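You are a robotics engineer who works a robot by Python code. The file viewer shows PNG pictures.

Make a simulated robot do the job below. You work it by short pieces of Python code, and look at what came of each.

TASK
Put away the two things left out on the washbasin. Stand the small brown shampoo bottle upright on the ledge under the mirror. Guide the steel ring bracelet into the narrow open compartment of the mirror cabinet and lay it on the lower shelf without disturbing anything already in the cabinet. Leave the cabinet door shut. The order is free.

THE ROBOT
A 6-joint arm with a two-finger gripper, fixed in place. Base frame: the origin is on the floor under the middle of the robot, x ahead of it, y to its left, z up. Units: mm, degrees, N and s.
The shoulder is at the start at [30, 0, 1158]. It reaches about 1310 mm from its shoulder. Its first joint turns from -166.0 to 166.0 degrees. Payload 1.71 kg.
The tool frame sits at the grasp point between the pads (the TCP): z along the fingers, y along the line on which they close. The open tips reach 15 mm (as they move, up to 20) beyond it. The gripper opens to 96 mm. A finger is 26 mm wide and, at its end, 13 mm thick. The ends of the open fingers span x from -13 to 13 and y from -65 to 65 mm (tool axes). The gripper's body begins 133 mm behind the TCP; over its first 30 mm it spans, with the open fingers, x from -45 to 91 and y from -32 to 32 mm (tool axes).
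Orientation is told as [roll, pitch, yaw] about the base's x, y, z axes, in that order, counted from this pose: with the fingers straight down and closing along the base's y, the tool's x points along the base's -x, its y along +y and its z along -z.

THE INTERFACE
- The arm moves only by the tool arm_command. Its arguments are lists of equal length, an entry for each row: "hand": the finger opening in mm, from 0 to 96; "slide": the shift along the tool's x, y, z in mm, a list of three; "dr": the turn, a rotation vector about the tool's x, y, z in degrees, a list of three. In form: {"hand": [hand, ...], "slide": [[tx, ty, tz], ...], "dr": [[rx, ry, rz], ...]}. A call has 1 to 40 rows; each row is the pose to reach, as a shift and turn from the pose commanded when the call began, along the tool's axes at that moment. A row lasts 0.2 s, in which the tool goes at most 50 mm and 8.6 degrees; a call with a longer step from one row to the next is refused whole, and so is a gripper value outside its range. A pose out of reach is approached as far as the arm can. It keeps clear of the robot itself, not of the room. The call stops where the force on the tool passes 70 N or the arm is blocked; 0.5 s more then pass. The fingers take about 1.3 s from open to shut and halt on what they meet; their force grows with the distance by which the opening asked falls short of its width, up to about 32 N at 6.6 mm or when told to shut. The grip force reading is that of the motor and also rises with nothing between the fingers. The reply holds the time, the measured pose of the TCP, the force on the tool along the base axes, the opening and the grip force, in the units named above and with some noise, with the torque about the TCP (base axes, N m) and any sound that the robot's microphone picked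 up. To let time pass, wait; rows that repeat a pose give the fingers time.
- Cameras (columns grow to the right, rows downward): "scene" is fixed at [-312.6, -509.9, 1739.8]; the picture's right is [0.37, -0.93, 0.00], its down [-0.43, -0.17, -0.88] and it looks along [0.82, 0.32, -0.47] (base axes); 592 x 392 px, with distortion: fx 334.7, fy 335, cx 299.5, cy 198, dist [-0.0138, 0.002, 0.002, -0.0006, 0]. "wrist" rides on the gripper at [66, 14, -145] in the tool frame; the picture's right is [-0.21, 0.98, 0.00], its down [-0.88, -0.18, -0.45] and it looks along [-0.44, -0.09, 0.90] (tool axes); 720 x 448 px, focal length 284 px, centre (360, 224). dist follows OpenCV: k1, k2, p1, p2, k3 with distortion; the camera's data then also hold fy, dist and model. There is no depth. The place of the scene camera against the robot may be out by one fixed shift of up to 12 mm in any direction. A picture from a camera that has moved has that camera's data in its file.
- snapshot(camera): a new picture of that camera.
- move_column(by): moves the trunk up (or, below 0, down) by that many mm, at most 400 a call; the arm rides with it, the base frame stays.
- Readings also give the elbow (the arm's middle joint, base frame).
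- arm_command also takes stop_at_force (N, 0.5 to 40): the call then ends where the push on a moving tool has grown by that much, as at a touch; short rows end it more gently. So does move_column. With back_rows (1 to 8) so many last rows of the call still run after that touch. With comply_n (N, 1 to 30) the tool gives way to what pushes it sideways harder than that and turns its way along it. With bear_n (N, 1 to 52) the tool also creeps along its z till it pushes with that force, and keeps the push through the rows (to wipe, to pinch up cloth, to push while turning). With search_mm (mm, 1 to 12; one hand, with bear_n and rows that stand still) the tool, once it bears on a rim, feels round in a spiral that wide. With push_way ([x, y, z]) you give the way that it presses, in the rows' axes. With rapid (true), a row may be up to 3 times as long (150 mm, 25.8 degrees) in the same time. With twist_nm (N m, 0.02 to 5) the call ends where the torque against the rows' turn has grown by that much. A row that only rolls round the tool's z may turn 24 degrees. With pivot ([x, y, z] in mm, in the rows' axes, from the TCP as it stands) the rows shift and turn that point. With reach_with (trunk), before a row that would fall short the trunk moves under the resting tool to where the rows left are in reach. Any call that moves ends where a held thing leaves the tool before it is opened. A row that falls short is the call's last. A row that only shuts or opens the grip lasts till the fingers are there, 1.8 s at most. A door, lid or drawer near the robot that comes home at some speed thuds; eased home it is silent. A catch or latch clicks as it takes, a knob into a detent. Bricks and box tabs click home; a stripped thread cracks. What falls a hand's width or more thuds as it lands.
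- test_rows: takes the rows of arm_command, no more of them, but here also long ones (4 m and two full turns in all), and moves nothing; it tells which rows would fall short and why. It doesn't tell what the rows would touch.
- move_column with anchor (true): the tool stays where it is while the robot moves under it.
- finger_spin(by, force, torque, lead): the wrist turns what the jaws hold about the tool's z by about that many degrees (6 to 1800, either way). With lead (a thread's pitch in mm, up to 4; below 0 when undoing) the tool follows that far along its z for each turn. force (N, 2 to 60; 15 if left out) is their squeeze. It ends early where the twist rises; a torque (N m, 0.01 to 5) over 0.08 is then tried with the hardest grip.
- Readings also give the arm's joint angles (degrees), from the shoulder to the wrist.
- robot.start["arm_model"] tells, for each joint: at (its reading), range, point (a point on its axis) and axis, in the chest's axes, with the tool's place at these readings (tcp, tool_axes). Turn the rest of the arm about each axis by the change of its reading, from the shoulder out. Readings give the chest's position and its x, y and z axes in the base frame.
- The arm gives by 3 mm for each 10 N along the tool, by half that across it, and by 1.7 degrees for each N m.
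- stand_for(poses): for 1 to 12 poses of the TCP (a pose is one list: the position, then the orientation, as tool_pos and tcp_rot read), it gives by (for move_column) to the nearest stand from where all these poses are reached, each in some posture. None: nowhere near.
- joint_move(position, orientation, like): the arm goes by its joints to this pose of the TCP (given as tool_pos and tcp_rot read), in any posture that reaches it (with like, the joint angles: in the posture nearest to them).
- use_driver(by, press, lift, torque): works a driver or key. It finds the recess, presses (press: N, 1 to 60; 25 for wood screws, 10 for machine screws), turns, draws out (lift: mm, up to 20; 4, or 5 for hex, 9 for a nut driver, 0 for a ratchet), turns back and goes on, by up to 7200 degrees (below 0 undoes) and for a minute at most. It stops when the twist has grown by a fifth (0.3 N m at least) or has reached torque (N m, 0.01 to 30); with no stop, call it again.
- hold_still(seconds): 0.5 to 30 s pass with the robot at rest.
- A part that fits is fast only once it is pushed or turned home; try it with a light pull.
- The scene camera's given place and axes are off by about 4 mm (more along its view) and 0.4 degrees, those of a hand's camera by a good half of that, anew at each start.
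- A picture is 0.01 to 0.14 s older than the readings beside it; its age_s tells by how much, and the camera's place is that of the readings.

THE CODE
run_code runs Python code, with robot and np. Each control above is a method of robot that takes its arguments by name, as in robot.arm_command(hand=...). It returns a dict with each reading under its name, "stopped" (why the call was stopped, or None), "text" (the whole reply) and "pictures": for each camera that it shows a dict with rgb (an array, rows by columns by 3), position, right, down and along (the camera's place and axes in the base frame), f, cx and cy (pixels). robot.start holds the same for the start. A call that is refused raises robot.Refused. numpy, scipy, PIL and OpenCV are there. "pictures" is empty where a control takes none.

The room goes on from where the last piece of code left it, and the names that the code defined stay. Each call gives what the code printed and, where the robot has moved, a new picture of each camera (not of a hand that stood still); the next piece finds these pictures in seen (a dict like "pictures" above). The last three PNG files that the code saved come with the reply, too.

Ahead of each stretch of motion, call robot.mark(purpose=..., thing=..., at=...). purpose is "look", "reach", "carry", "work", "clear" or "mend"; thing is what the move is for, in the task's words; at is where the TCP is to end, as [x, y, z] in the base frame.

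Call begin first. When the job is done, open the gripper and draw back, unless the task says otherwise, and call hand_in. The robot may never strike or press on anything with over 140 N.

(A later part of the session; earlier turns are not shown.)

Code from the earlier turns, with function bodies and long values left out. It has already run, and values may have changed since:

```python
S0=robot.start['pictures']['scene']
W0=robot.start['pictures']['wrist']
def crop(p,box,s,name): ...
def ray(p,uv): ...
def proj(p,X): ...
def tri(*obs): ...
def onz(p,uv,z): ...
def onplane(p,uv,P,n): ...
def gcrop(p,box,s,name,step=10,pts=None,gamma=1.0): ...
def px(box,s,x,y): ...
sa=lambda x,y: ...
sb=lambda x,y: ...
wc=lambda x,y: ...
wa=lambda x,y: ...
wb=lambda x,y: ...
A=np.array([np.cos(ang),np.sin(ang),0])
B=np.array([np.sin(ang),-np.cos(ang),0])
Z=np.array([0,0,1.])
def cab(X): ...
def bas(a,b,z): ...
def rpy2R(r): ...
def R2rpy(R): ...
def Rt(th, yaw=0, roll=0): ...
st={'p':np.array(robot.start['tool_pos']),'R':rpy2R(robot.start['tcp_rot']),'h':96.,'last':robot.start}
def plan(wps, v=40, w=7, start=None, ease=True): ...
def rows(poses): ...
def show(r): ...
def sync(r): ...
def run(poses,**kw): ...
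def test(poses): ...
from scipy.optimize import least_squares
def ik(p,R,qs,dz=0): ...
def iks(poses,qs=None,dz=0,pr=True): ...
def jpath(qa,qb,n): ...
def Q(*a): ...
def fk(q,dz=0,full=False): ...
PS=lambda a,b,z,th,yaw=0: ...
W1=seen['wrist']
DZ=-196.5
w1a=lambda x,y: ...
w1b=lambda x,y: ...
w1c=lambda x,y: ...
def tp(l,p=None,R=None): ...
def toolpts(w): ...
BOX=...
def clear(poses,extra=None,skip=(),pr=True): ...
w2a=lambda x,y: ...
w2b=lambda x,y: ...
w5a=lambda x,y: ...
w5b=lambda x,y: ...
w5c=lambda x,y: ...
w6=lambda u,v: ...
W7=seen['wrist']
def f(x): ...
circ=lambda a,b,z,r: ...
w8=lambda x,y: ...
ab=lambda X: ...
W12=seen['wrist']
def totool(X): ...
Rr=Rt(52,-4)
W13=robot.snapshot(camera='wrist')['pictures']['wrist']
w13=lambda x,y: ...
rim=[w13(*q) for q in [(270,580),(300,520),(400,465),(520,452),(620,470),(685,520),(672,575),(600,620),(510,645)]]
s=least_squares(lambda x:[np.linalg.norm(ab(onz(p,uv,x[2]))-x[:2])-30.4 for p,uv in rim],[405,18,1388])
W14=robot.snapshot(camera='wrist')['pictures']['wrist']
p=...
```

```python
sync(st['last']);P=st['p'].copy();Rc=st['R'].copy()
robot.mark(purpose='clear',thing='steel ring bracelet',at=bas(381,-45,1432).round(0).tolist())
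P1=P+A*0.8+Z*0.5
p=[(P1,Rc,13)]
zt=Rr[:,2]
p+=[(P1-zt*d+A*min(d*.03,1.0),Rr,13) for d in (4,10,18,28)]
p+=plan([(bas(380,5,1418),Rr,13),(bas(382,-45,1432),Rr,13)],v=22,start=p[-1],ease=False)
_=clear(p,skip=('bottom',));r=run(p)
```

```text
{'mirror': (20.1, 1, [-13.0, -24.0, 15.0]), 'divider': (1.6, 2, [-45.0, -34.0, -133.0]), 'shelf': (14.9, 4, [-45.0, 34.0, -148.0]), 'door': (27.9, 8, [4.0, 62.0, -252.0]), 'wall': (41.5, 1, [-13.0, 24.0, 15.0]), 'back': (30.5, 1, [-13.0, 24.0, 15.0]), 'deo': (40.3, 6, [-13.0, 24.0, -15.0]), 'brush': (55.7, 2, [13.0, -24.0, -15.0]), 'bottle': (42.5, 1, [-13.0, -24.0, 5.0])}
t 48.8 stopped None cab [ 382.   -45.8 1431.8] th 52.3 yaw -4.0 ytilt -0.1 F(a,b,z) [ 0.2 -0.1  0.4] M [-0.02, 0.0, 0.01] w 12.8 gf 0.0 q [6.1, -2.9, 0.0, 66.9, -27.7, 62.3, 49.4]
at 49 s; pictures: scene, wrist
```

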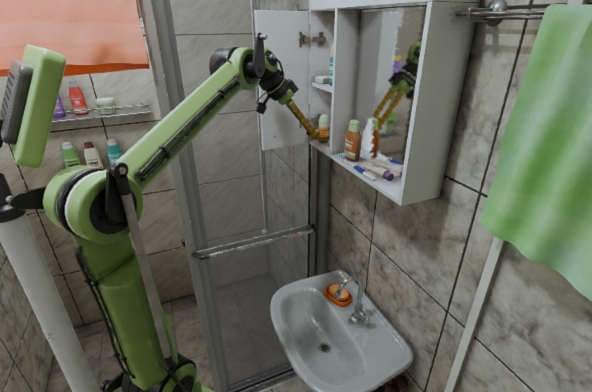

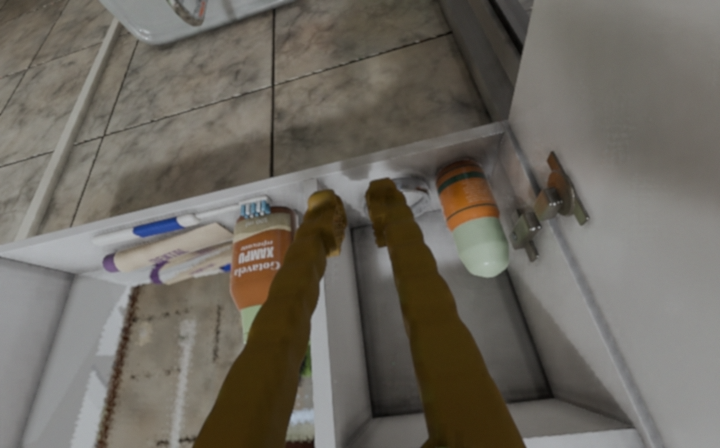

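```python
S15=seen['scene'];W15=seen['wrist'];sync(st['last'])
gcrop(W15,(300,100,600,300),4,'a.png',gamma=.7,pts=circ(403,60,1376,30.4)+circ(460.6,42.8,1364,20))
print('door bottom',[cab(onz(*o,1352)) for o in [wb(700,138),wb(375,458),(W15,(508,120)),(W15,(535,0)),(W12,(544,140)),(W12,(590,0)),(W7,(645,0))]])
print('door free edge W0',[cab(onplane(*o,bas(492,0,0),A)) for o in [wb(700,138),wb(1195,458),wb(687,292)]])
gcrop(W1,(440,40,720,448),3,'b.png',gamma=.7,step=20)
gcrop(W0,(420,30,720,330),4,'c.png',gamma=.7,step=20)
```

```text
door bottom [array([ 486.6, -170.7, 1352. ]), array([ 501.4,    5.7, 1352. ]), array([ 497.6,    2.5, 1352. ]), array([ 491.6,  -83.1, 1352. ]), array([ 498.1,   -1.6, 1352. ]), array([ 491.7,  -93.7, 1352. ]), array([ 498. ,  -15.3, 1352. ])]
door free edge W0 [array([ 492., -171., 1347.]), array([ 492. , -170.8, 1511.5]), array([ 492. , -126.4, 1392. ])]
at 49 s; pictures: a.png, b.png, c.png
```

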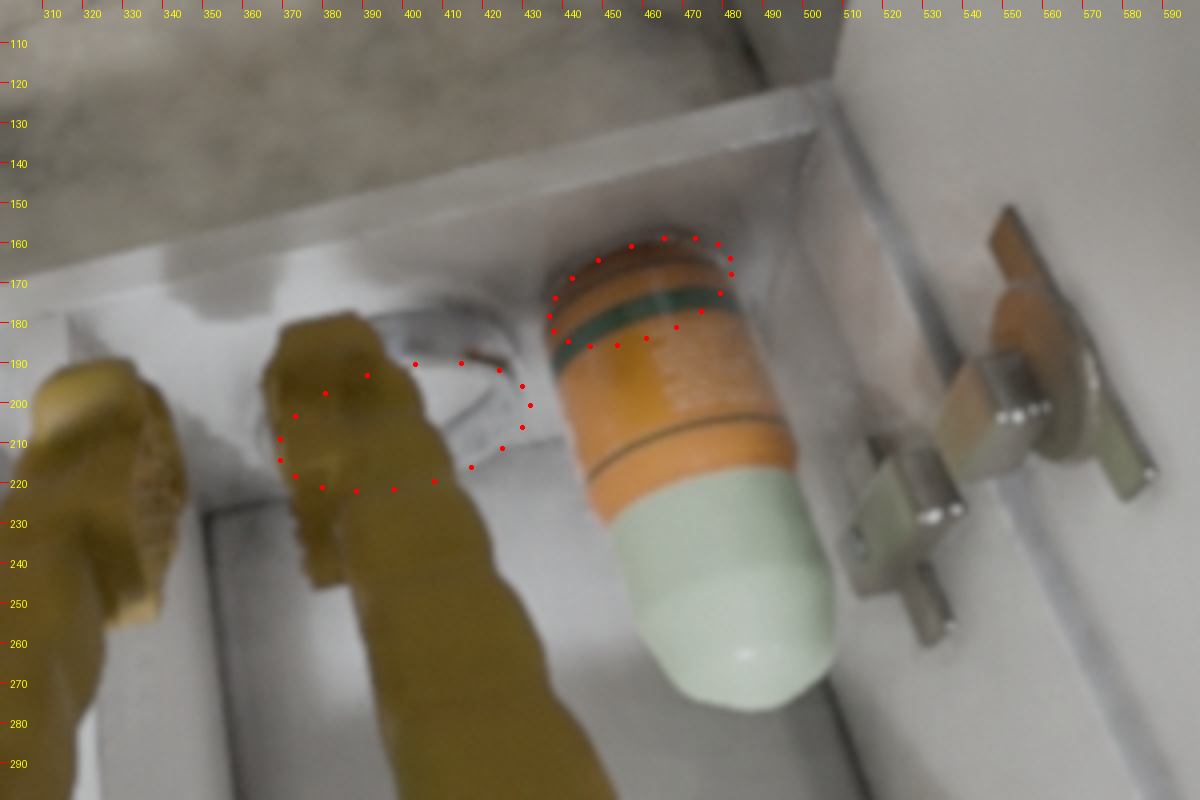

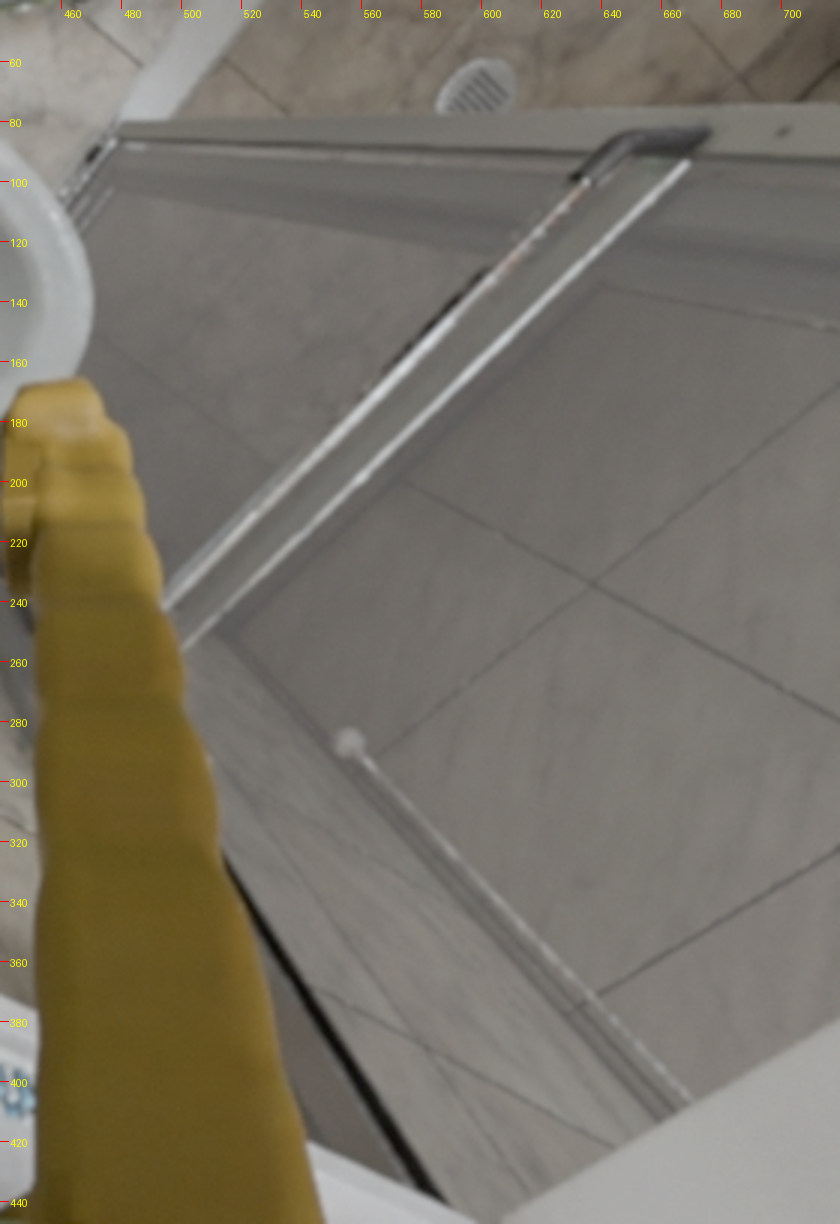

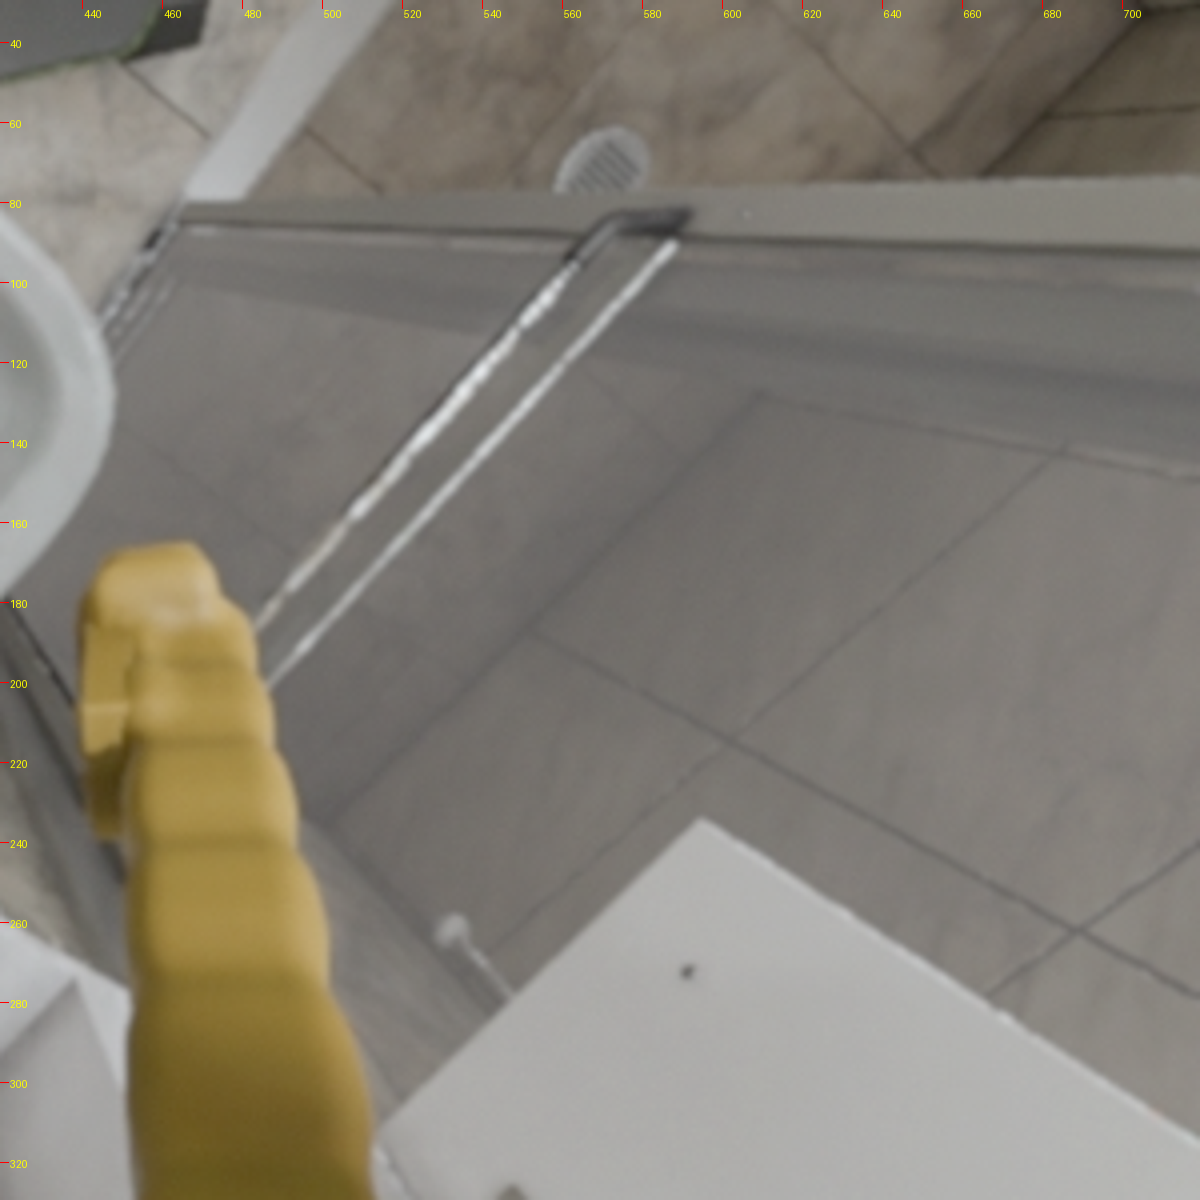

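```python
for n,o in [('bar mount',[(W0,px((420,30),4,690,213)),(W1,px((440,40),3,710,132)),(S0,(194,254))]),('frame foot',[(W0,px((420,30),4,180,208)),(W1,px((440,40),3,118,125))]),
            ('screw',[(W0,px((420,30),4,747,214)),(W1,px((440,40),3,783,131))])]:
    X,e=tri(*o);print(n,cab(X),e)
print(cab(onz(W1,px((440,40),3,118,125),40)))
BOX.update(door=(485,515,-172,0,1350,1772),dknob=(505,540,-142,-110,1378,1408),shower=(565,620,-480,120,0,2000))
DT=45
wp=[(bas(392,-130,1455),Rt(50,4),6),(bas(440,-212,1475),Rt(47,14),0),(bas(505,-214,1485),Rt(DT,22),0)]
p7=plan(wp,v=36);_=iks(p7,dz=DZ);_=clear(p7)
p8=plan([(bas(538,-185,1485),Rt(DT,22),0),(bas(541,-160,1485),Rt(DT,22),0)],v=20,start=p7[-1]);_=clear(p8);test(p7+p8)
for pp_,R_,h in (p7[-1],p8[-1]):
    q=ik(pp_,R_,st['last']['joint angles'],DZ);print([cab(j) for j in fk(q,DZ,True)[2]])
```

```text
bar mount [ 546.8 -446.4  972. ] [1.5, 1.5, 2.7]
frame foot [ 538.6 -450.6   70. ] [0.5, 0.5]
screw [ 557.4 -453.6 1001. ] [0.1, 0.1]
[ 547.6 -457.2   40. ]
1 [ 382.4  -59.8 1435.8] [  5.  -4.  68. -28.  62.  49.]
2 [ 384.8  -87.1 1443.5] [  3.  -7.  69. -28.  61.  49.]
3 [ 390.  -119.8 1452.3] [  0. -10.  71. -29.  60.  49.]
4 [ 398.7 -154.1 1460.3] [ -3. -12.  72. -30.  60.  50.]
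5 [ 415.5 -190.9 1467.7] [ -8. -14.  73. -32.  60.  51.]
6 [ 437.4 -211.6 1474.3] [-12. -15.  73. -33.  59.  52.]
7 [ 466.3 -213.4 1480.1] [-13. -13.  71. -32.  57.  50.]
8 [ 492.8 -213.9 1483.6] [-14. -12.  70. -32.  56.  49.]
9 [ 505. -214. 1485.] [-15. -11.  69. -32.  55.  48.]
{'divider': (43.3, 1, [-13.0, -23.0, 15.0]), 'door': (17.3, 9, [-13.0, -17.0, 15.0]), 'shower': (36.8, 9, [-13.0, 17.0, 15.0])}
{'door': (1.2, 6, [13.0, -19.0, -15.0]), 'shower': (0.8, 6, [-13.0, 17.0, 15.0]), 'dknob': (58.1, 6, [13.0, -17.0, 15.0])}
15 every row is in reach
[array([  74.8, -596.7,  961.1]), array([-1.0000e-01, -6.3840e+02,  1.4529e+03]), array([ 352.1, -429.9, 1664.7]), array([ 438.2, -379.2, 1663.2])]
[array([  74.8, -596.7,  961.1]), array([  49.4, -611.8, 1459.5]), array([ 391.3, -381. , 1664.7]), array([ 474.2, -325.2, 1663.2])]
at 49 s; pictures: scene, wrist
```

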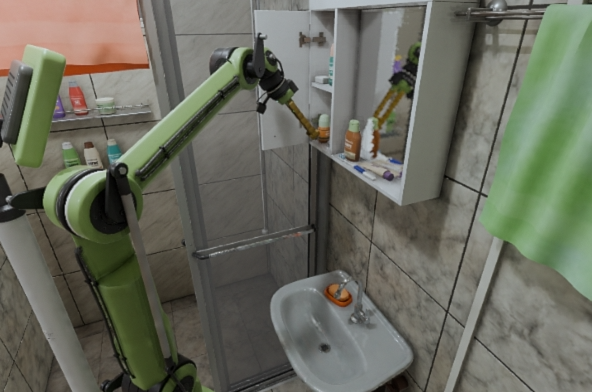

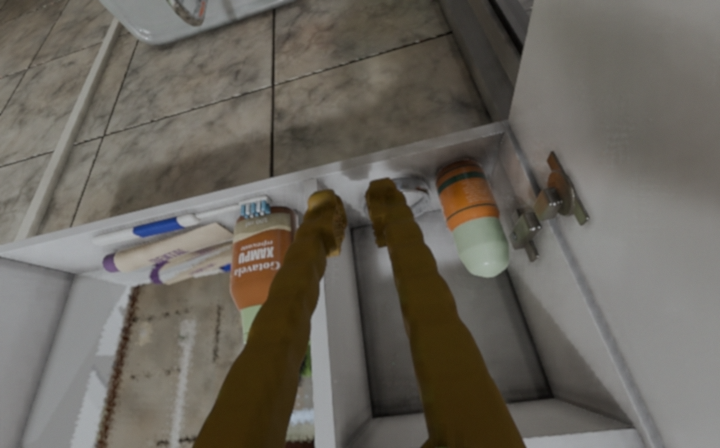

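```python
BOX.update(door=(485,503,-172,0,1350,1772),dknob=(503,535,-142,-110,1378,1408),shower=(548,620,-480,120,0,2000))
RD=Rt(32,16,-90)
wp=[(bas(392,-125,1452),Rt(46,3,-32),6),(bas(442,-208,1472),Rt(38,11,-68),0),(bas(508,-214,1482),RD,0)]
p7=plan(wp,v=36,w=7.5);_=iks(p7,dz=DZ);_=clear(p7)
p8=plan([(bas(522,-190,1482),RD,0),(bas(526,-160,1482),RD,0)],v=20,start=p7[-1]);_=clear(p8)
t=robot.test_rows(**rows(p7+p8))['text'];print(t)
if t.startswith('every'):
    robot.mark(purpose='reach',thing='cabinet door',at=bas(526,-160,1482).round(0).tolist())
    r=run(p7)
```

```text
1 [ 382.1  -51.8 1433.4] [  5.  -4.  67. -28.  62.  48.]
2 [ 382.7  -63.7 1436.5] [  4.  -5.  69. -29.  62.  43.]
3 [ 384.   -78.5 1440.3] [  3.  -7.  70. -31.  61.  38.]
4 [ 386.   -93.1 1444. ] [  2.  -9.  72. -32.  60.  33.]
5 [ 388.5 -107.5 1447.6] [  0. -10.  73. -33.  60.  28.]
6 [ 391.3 -121.8 1451.2] [ -1. -12.  74. -34.  59.  22.]
7 [ 395.  -136.7 1454.7] [ -3. -13.  75. -35.  59.  18.]
8 [ 400.7 -153.6 1458.1] [ -6. -14.  76. -38.  59.  14.]
9 [ 408.2 -170.8 1461.5] [ -8. -16.  77. -40.  59.  10.]
10 [ 417.2 -186.5 1464.8] [-11. -16.  78. -42.  59.   6.]
11 [ 427.4 -199.1 1468. ] [-13. -17.  78. -43.  59.   1.]
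12 [ 438.5 -206.9 1471.1] [-15. -17.  79. -44.  58.  -4.]
13 [ 451.2 -209.8 1474. ] [-17. -17.  79. -46.  58.  -9.]
14 [ 467.7 -212.  1476.8] [-18. -16.  79. -48.  57. -14.]
15 [ 487.  -213.5 1479.5] [-19. -15.  79. -50.  57. -19.]
16 [ 501.6 -213.9 1481.3] [-20. -14.  78. -51.  56. -22.]
17 [ 508. -214. 1482.] [-21. -14.  78. -51.  56. -24.]
{'divider': (35.4, 1, [-13.0, -23.0, 15.0]), 'door': (17.5, 17, [13.0, -17.0, 15.0]), 'shower': (21.5, 17, [-13.0, -17.0, 15.0])}
{'door': (5.9, 5, [13.0, -20.0, -35.0]), 'shower': (3.5, 5, [-13.0, -17.0, 15.0]), 'dknob': (52.8, 5, [13.0, 17.0, 15.0])}
every row is in reach
t 53.3 stopped None cab [ 507.7 -214.1 1481.3] th 32.0 yaw 106.2 ytilt -58.0 F(a,b,z) [ 0.1  0.4 -1.1] M [0.0, -0.04, -0.01] w 0.0 gf 30.0 q [-20.6, -14.0, 0.0, 67.4, -51.3, 55.8, -23.9]
at 53 s; pictures: scene, wrist
```

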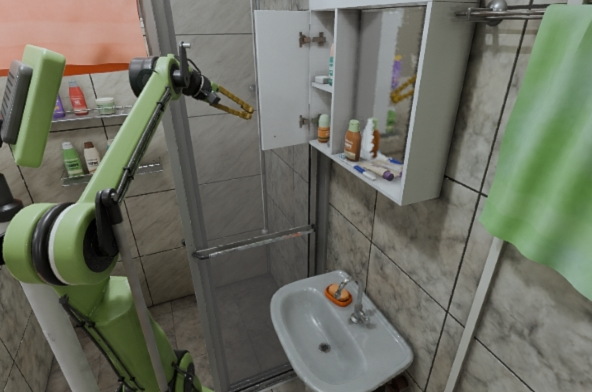

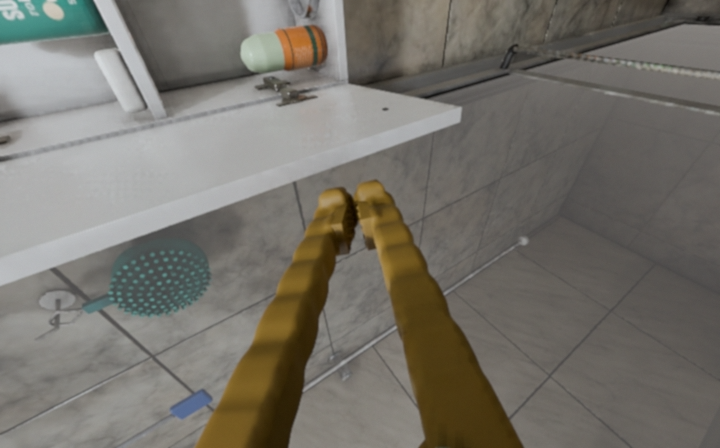

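```python
S16=seen['scene'];W16=seen['wrist'];sync(st['last'])
gcrop(W16,(220,0,560,200),4,'a.png',gamma=.8,step=20)
print('corner',cab(tri((W16,(461,106.5)),wb(700,138))[0]),cab(onz(W16,(461,106.5),1352)),cab(onz(W16,(461,120),1352)),cab(onz(W16,(348,83),1352)))
print('screw',*[ (cab(X),e) for X,e in [tri((W16,(385.5,109)),wb(687,292))]])
print([cab(onplane(W16,uv,bas(0,-171,0),B)) for uv in [(461,106.5),(461,120),(0,258),(0,284)]])
print('bar mount wall',cab(onz(W16,(504,68),972)),cab(tri((W16,(504,68)),(S0,(313,228)))[0]))
```

```text
corner [ 485.6 -170.6 1353.2] [ 486.3 -169.3 1352. ] [ 496.5 -171.6 1352. ] [ 498.8    4.4 1352. ]
screw (array([ 488.9, -126.6, 1394.8]), [0.2, 0.2])
[array([ 485.5, -171. , 1354.1]), array([ 496.9, -171. , 1351.3]), array([ 485.6, -171. , 1627.8]), array([ 497. , -171. , 1635.1])]
bar mount wall [546.3  43.8 972. ] [551.1  55.3 951.7]
at 53 s; pictures: a.png
```

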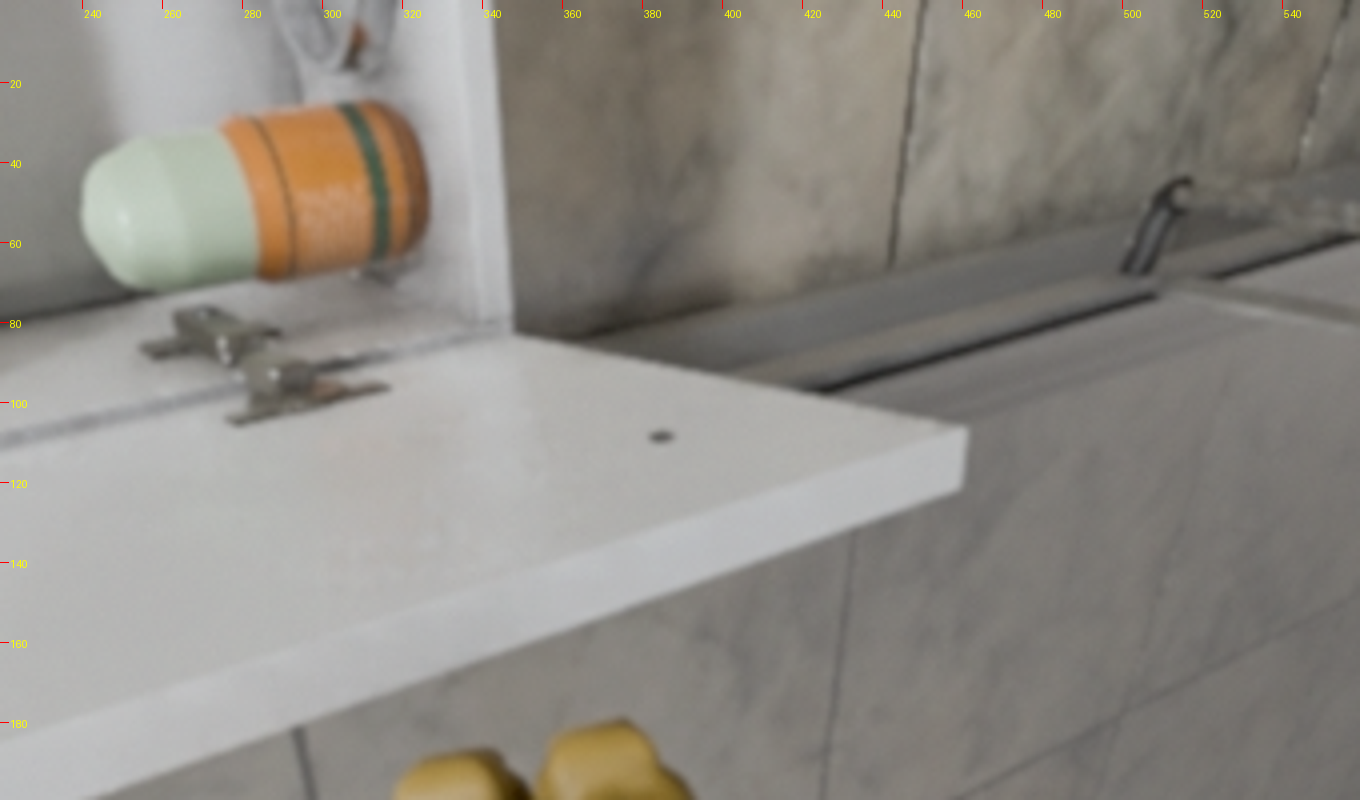

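```python
HP=bas(499,-1,1482);tipc=np.array([[x,y,10] for x in(-5,5) for y in(-8,8)],float)
def doorpose(phi,R,r=146,gap=0):
    f=np.radians(phi);u=-np.cos(f)*A-np.sin(f)*B;n=np.sin(f)*A-np.cos(f)*B
    C=tipc@R.T;k=(C@n).min()-8
    cm=C.mean(0)
    return HP+u*(r-cm@u)+n*(12+gap-k)
RD2=lambda phi:Rt(32,16-8*min(1,max(0,(60-phi)/50)),-90)
p=plan([(bas(516,-190,1482),RD,0),(bas(518,-162,1482),RD,0)],v=16)
phis=[85,82,78.5,74.5,70,65.5,61,56.5,52,47.5,43,38.5,34,30,26.5,23.5,21,19,17.5,16.5,16]
arc=[(doorpose(f,RD2(f)),RD2(f),0) for f in phis]
print([cab(x[0])[:2].tolist() for x in p+arc]);print(cab(doorpose(0,RD2(0))))
_=clear(p);_=clear(arc,skip=('door','dknob'))
fin=[(doorpose(f,RD2(f)),RD2(f),0) for f in (10,5,0,-3)]
t=robot.test_rows(**rows(p+arc+fin))['text'];print(t)
```

```text
[[509.9, -209.4], [513.7, -199.8], [516.3, -187.5], [517.5, -174.9], [518.0, -165.9], [518.0, -162.0], [509.6, -156.8], [501.6, -157.3], [492.4, -157.3], [481.8, -156.5], [470.5, -155.0], [459.4, -152.6], [448.5, -149.4], [437.9, -145.3], [427.7, -140.4], [417.8, -134.7], [408.4, -128.2], [399.4, -120.9], [391.1, -112.9], [384.2, -105.3], [378.6, -98.1], [374.1, -91.7], [370.6, -86.1], [368.1, -81.6], [366.2, -78.1], [365.1, -75.8], [364.5, -74.6]]
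[ 351.8  -34.3 1482. ]
{'door': (0.0, 6, [13.0, 18.0, -5.0]), 'shower': (11.5, 6, [-13.0, -17.0, 15.0]), 'dknob': (53.2, 6, [13.0, 17.0, 15.0])}
{'divider': (51.5, 21, [13.0, -17.0, 15.0]), 'shower': (20.0, 1, [-13.0, -17.0, 15.0])}
every row is in reach
at 53 s; pictures: scene, wrist
```

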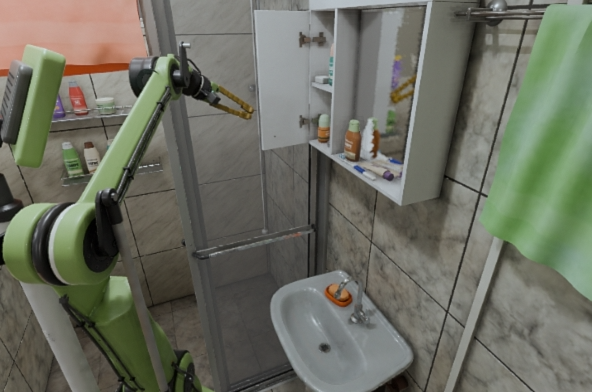

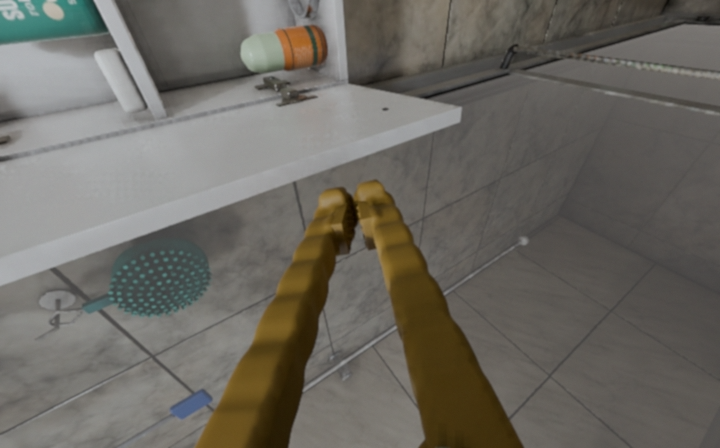

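```python
robot.mark(purpose='work',thing='cabinet door',at=doorpose(0,RD2(0)).round(0).tolist())
p=[(bas(a,b,1482),RD,0) for a,b in [(510,-209),(514,-199),(517,-186),(518.5,-173),(518,-163),(514.5,-158)]]
r=run(p+arc)
```

```text
t 59.2 stopped None cab [ 364.3  -74.2 1482.5] th 32.0 yaw 98.7 ytilt -58.0 F(a,b,z) [-0.4  0.1 -0.2] M [0.01, -0.01, 0.0] w 0.0 gf 30.1 q [5.2, -15.2, 0.0, 66.9, -39.5, 42.2, -41.2]
at 59 s; pictures: scene, wrist
```

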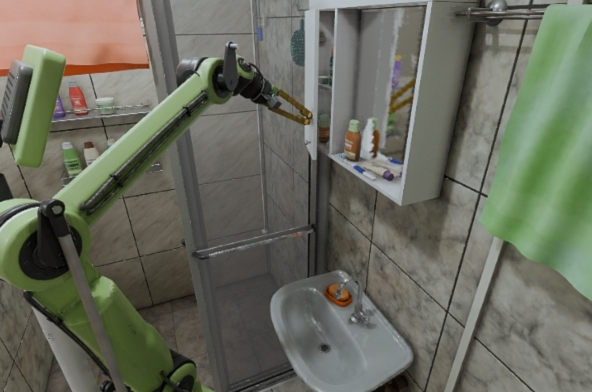

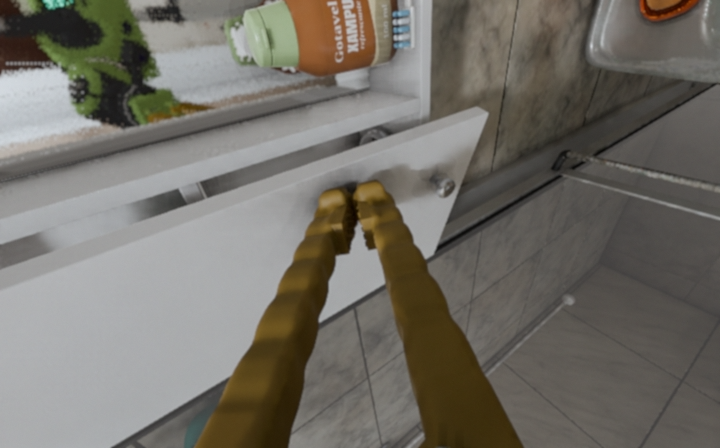

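```python
sync(st['last'])
fin=[(doorpose(f,RD2(f)),RD2(f),0) for f in (14,12,10,8,6,4.5,3,2,1,0,-.7,-1.4,-2.1,-2.8,-3.5)]
r=run(fin,stop_at_force=5);print(r['text'])
```

```text
t 62.5 stopped stopped in row 14: the force on the tool changed by as much as was asked; the commanded pose now lies on the row's line, as far along as the tool got cab [ 352.7  -32.3 1481.3] th 32.0 yaw 98.6 ytilt -58.0 F(a,b,z) [-1.1  0.3  1.2] M [-0.04, 0.0, -0.04] w 0.0 gf 30.7 q [9.9, -12.3, 0.0, 67.8, -35.5, 39.7, -46.5]
t: 62.5
tool_pos: [642.6, -197.6, 1481.3]
tcp_rot: [-58.0, 0.0, 54.1]
ft_force: [-0.6, -1.0, 1.2]
moment: [-0.04, 0.0, -0.04]
gripper_width: 0.0
gripper_force: 30.7
joint angles: [9.9, -12.3, 0.0, 67.8, -35.5, 39.7, -46.5]
elbow: [-75.3, 15.9, 1450.8]
joints allow a turn about the tool's z of: [210.0, -120.0]
trunk travel left (down, up): [-128.0, 262.0]
chest position: [13.8, 0.0, 961.2]
chest axes: [[0.9999, 0.0, -0.0156], [0.0, 1.0, 0.0], [0.0156, 0.0, 0.9999]]
heard: click
stopped in row 14: the force on the tool changed by as much as was asked; the commanded pose now lies on the row's line, as far along as the tool got
at 62 s; pictures: scene, wrist
```

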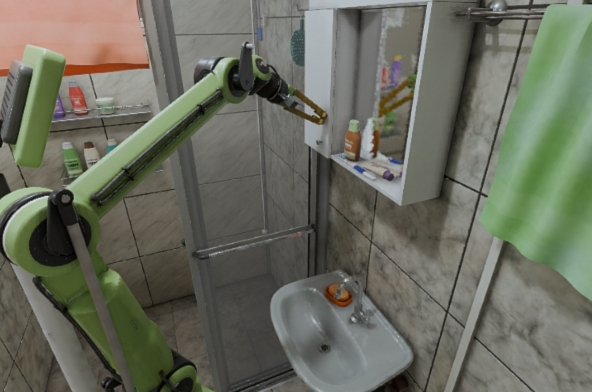

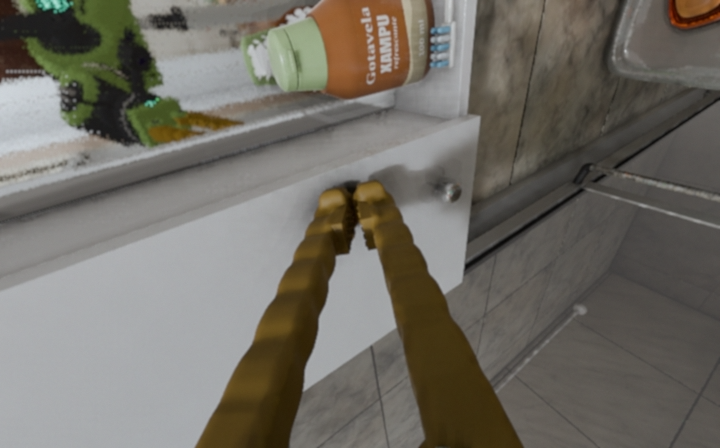

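```python
sync(st['last'])
robot.mark(purpose='clear',thing='cabinet door',at=bas(345,-165,1505).round(0).tolist())
Re=Rt(36,6,-90)
p=plan([(bas(351,-62,1487),RD2(0),14),(bas(345,-165,1505),Re,96)],v=30)
_=clear(p,skip=('door','dknob'))
t=robot.test_rows(**rows(p))['text'];print(t)
if t.startswith('every'):
    r=run(p);print(r['text'])
    Wf=robot.snapshot(camera='wrist')['pictures']['wrist'];Sf=robot.snapshot(camera='scene')['pictures']['scene']
    gcrop(Sf,(280,0,450,215),5,'a.png',gamma=.8,step=20)
    gcrop(Sf,(260,255,440,392),5,'b.png',gamma=.8,step=20)
```

```text
{'divider': (18.5, 1, [13.0, -20.0, 15.0]), 'shelf': (59.9, 1, [13.0, -20.0, 5.0]), 'bottle': (57.6, 1, [13.0, -20.0, 15.0])}
every row is in reach
t 64.6 stopped None cab [ 343.7 -164.2 1504.7] th 35.8 yaw 95.6 ytilt -54.2 F(a,b,z) [ 0.8 -0.2  0.2] M [0.0, 0.02, -0.01] w 96.2 gf 0.1 q [-3.1, -20.1, 0.0, 60.3, -43.4, 52.3, -32.3]
t: 64.6
tool_pos: [542.2, -111.6, 1504.7]
tcp_rot: [-54.2, 0.0, 51.1]
ft_force: [0.4, 0.7, 0.2]
moment: [0.0, 0.02, -0.01]
gripper_width: 96.2
gripper_force: 0.1
joint angles: [-3.1, -20.1, 0.0, 60.3, -43.4, 52.3, -32.3]
elbow: [-140.7, -10.9, 1427.8]
joints allow a turn about the tool's z of: [200.0, -140.0]
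trunk travel left (down, up): [-128.0, 262.0]
chest position: [13.6, 0.0, 961.2]
chest axes: [[0.9999, 0.0, -0.0153], [0.0, 1.0, 0.0], [0.0153, 0.0, 0.9999]]
at 65 s; pictures: scene, wrist, a.png, b.png
```

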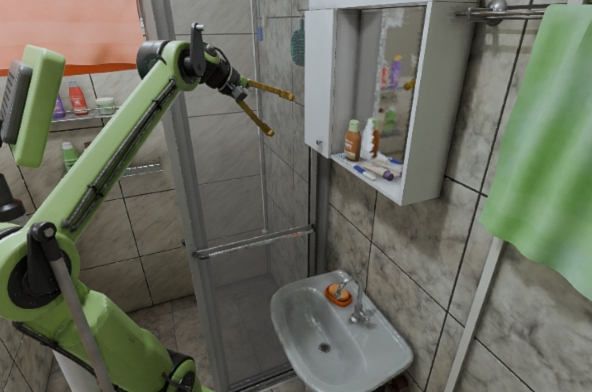

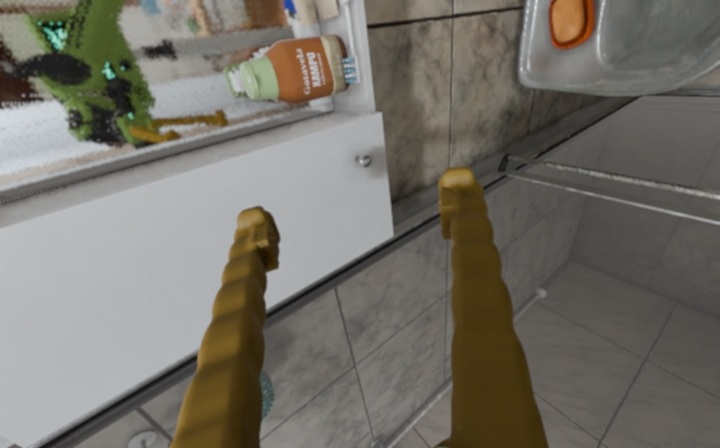

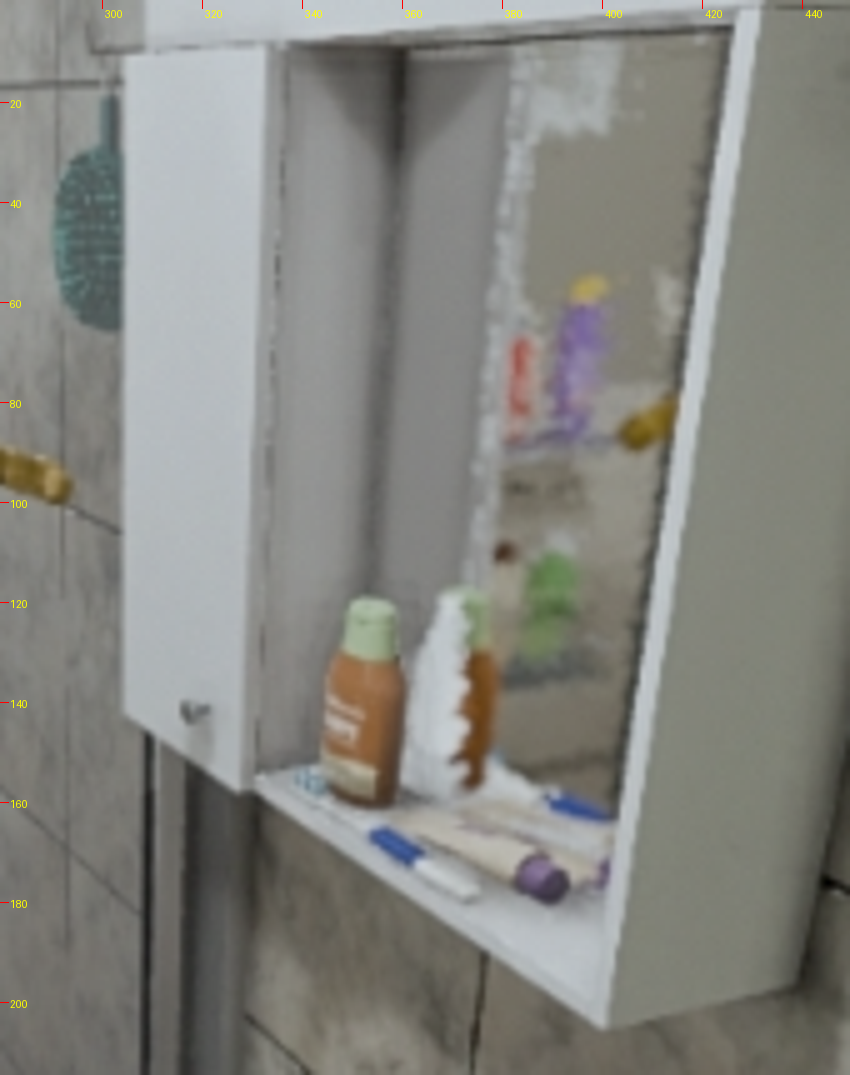

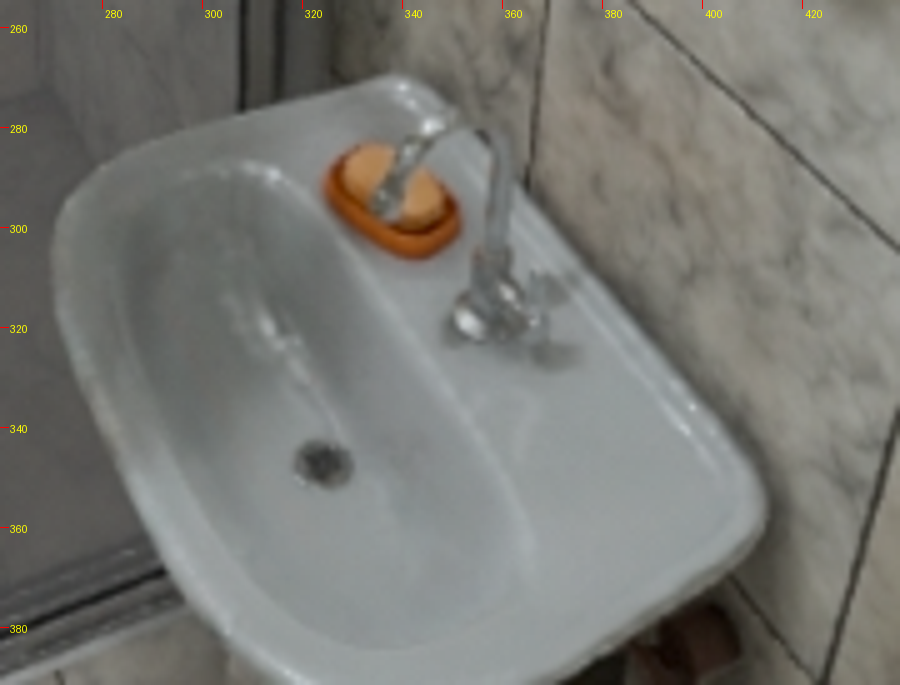

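Request:
hand_in()

```text
Handed in.
```

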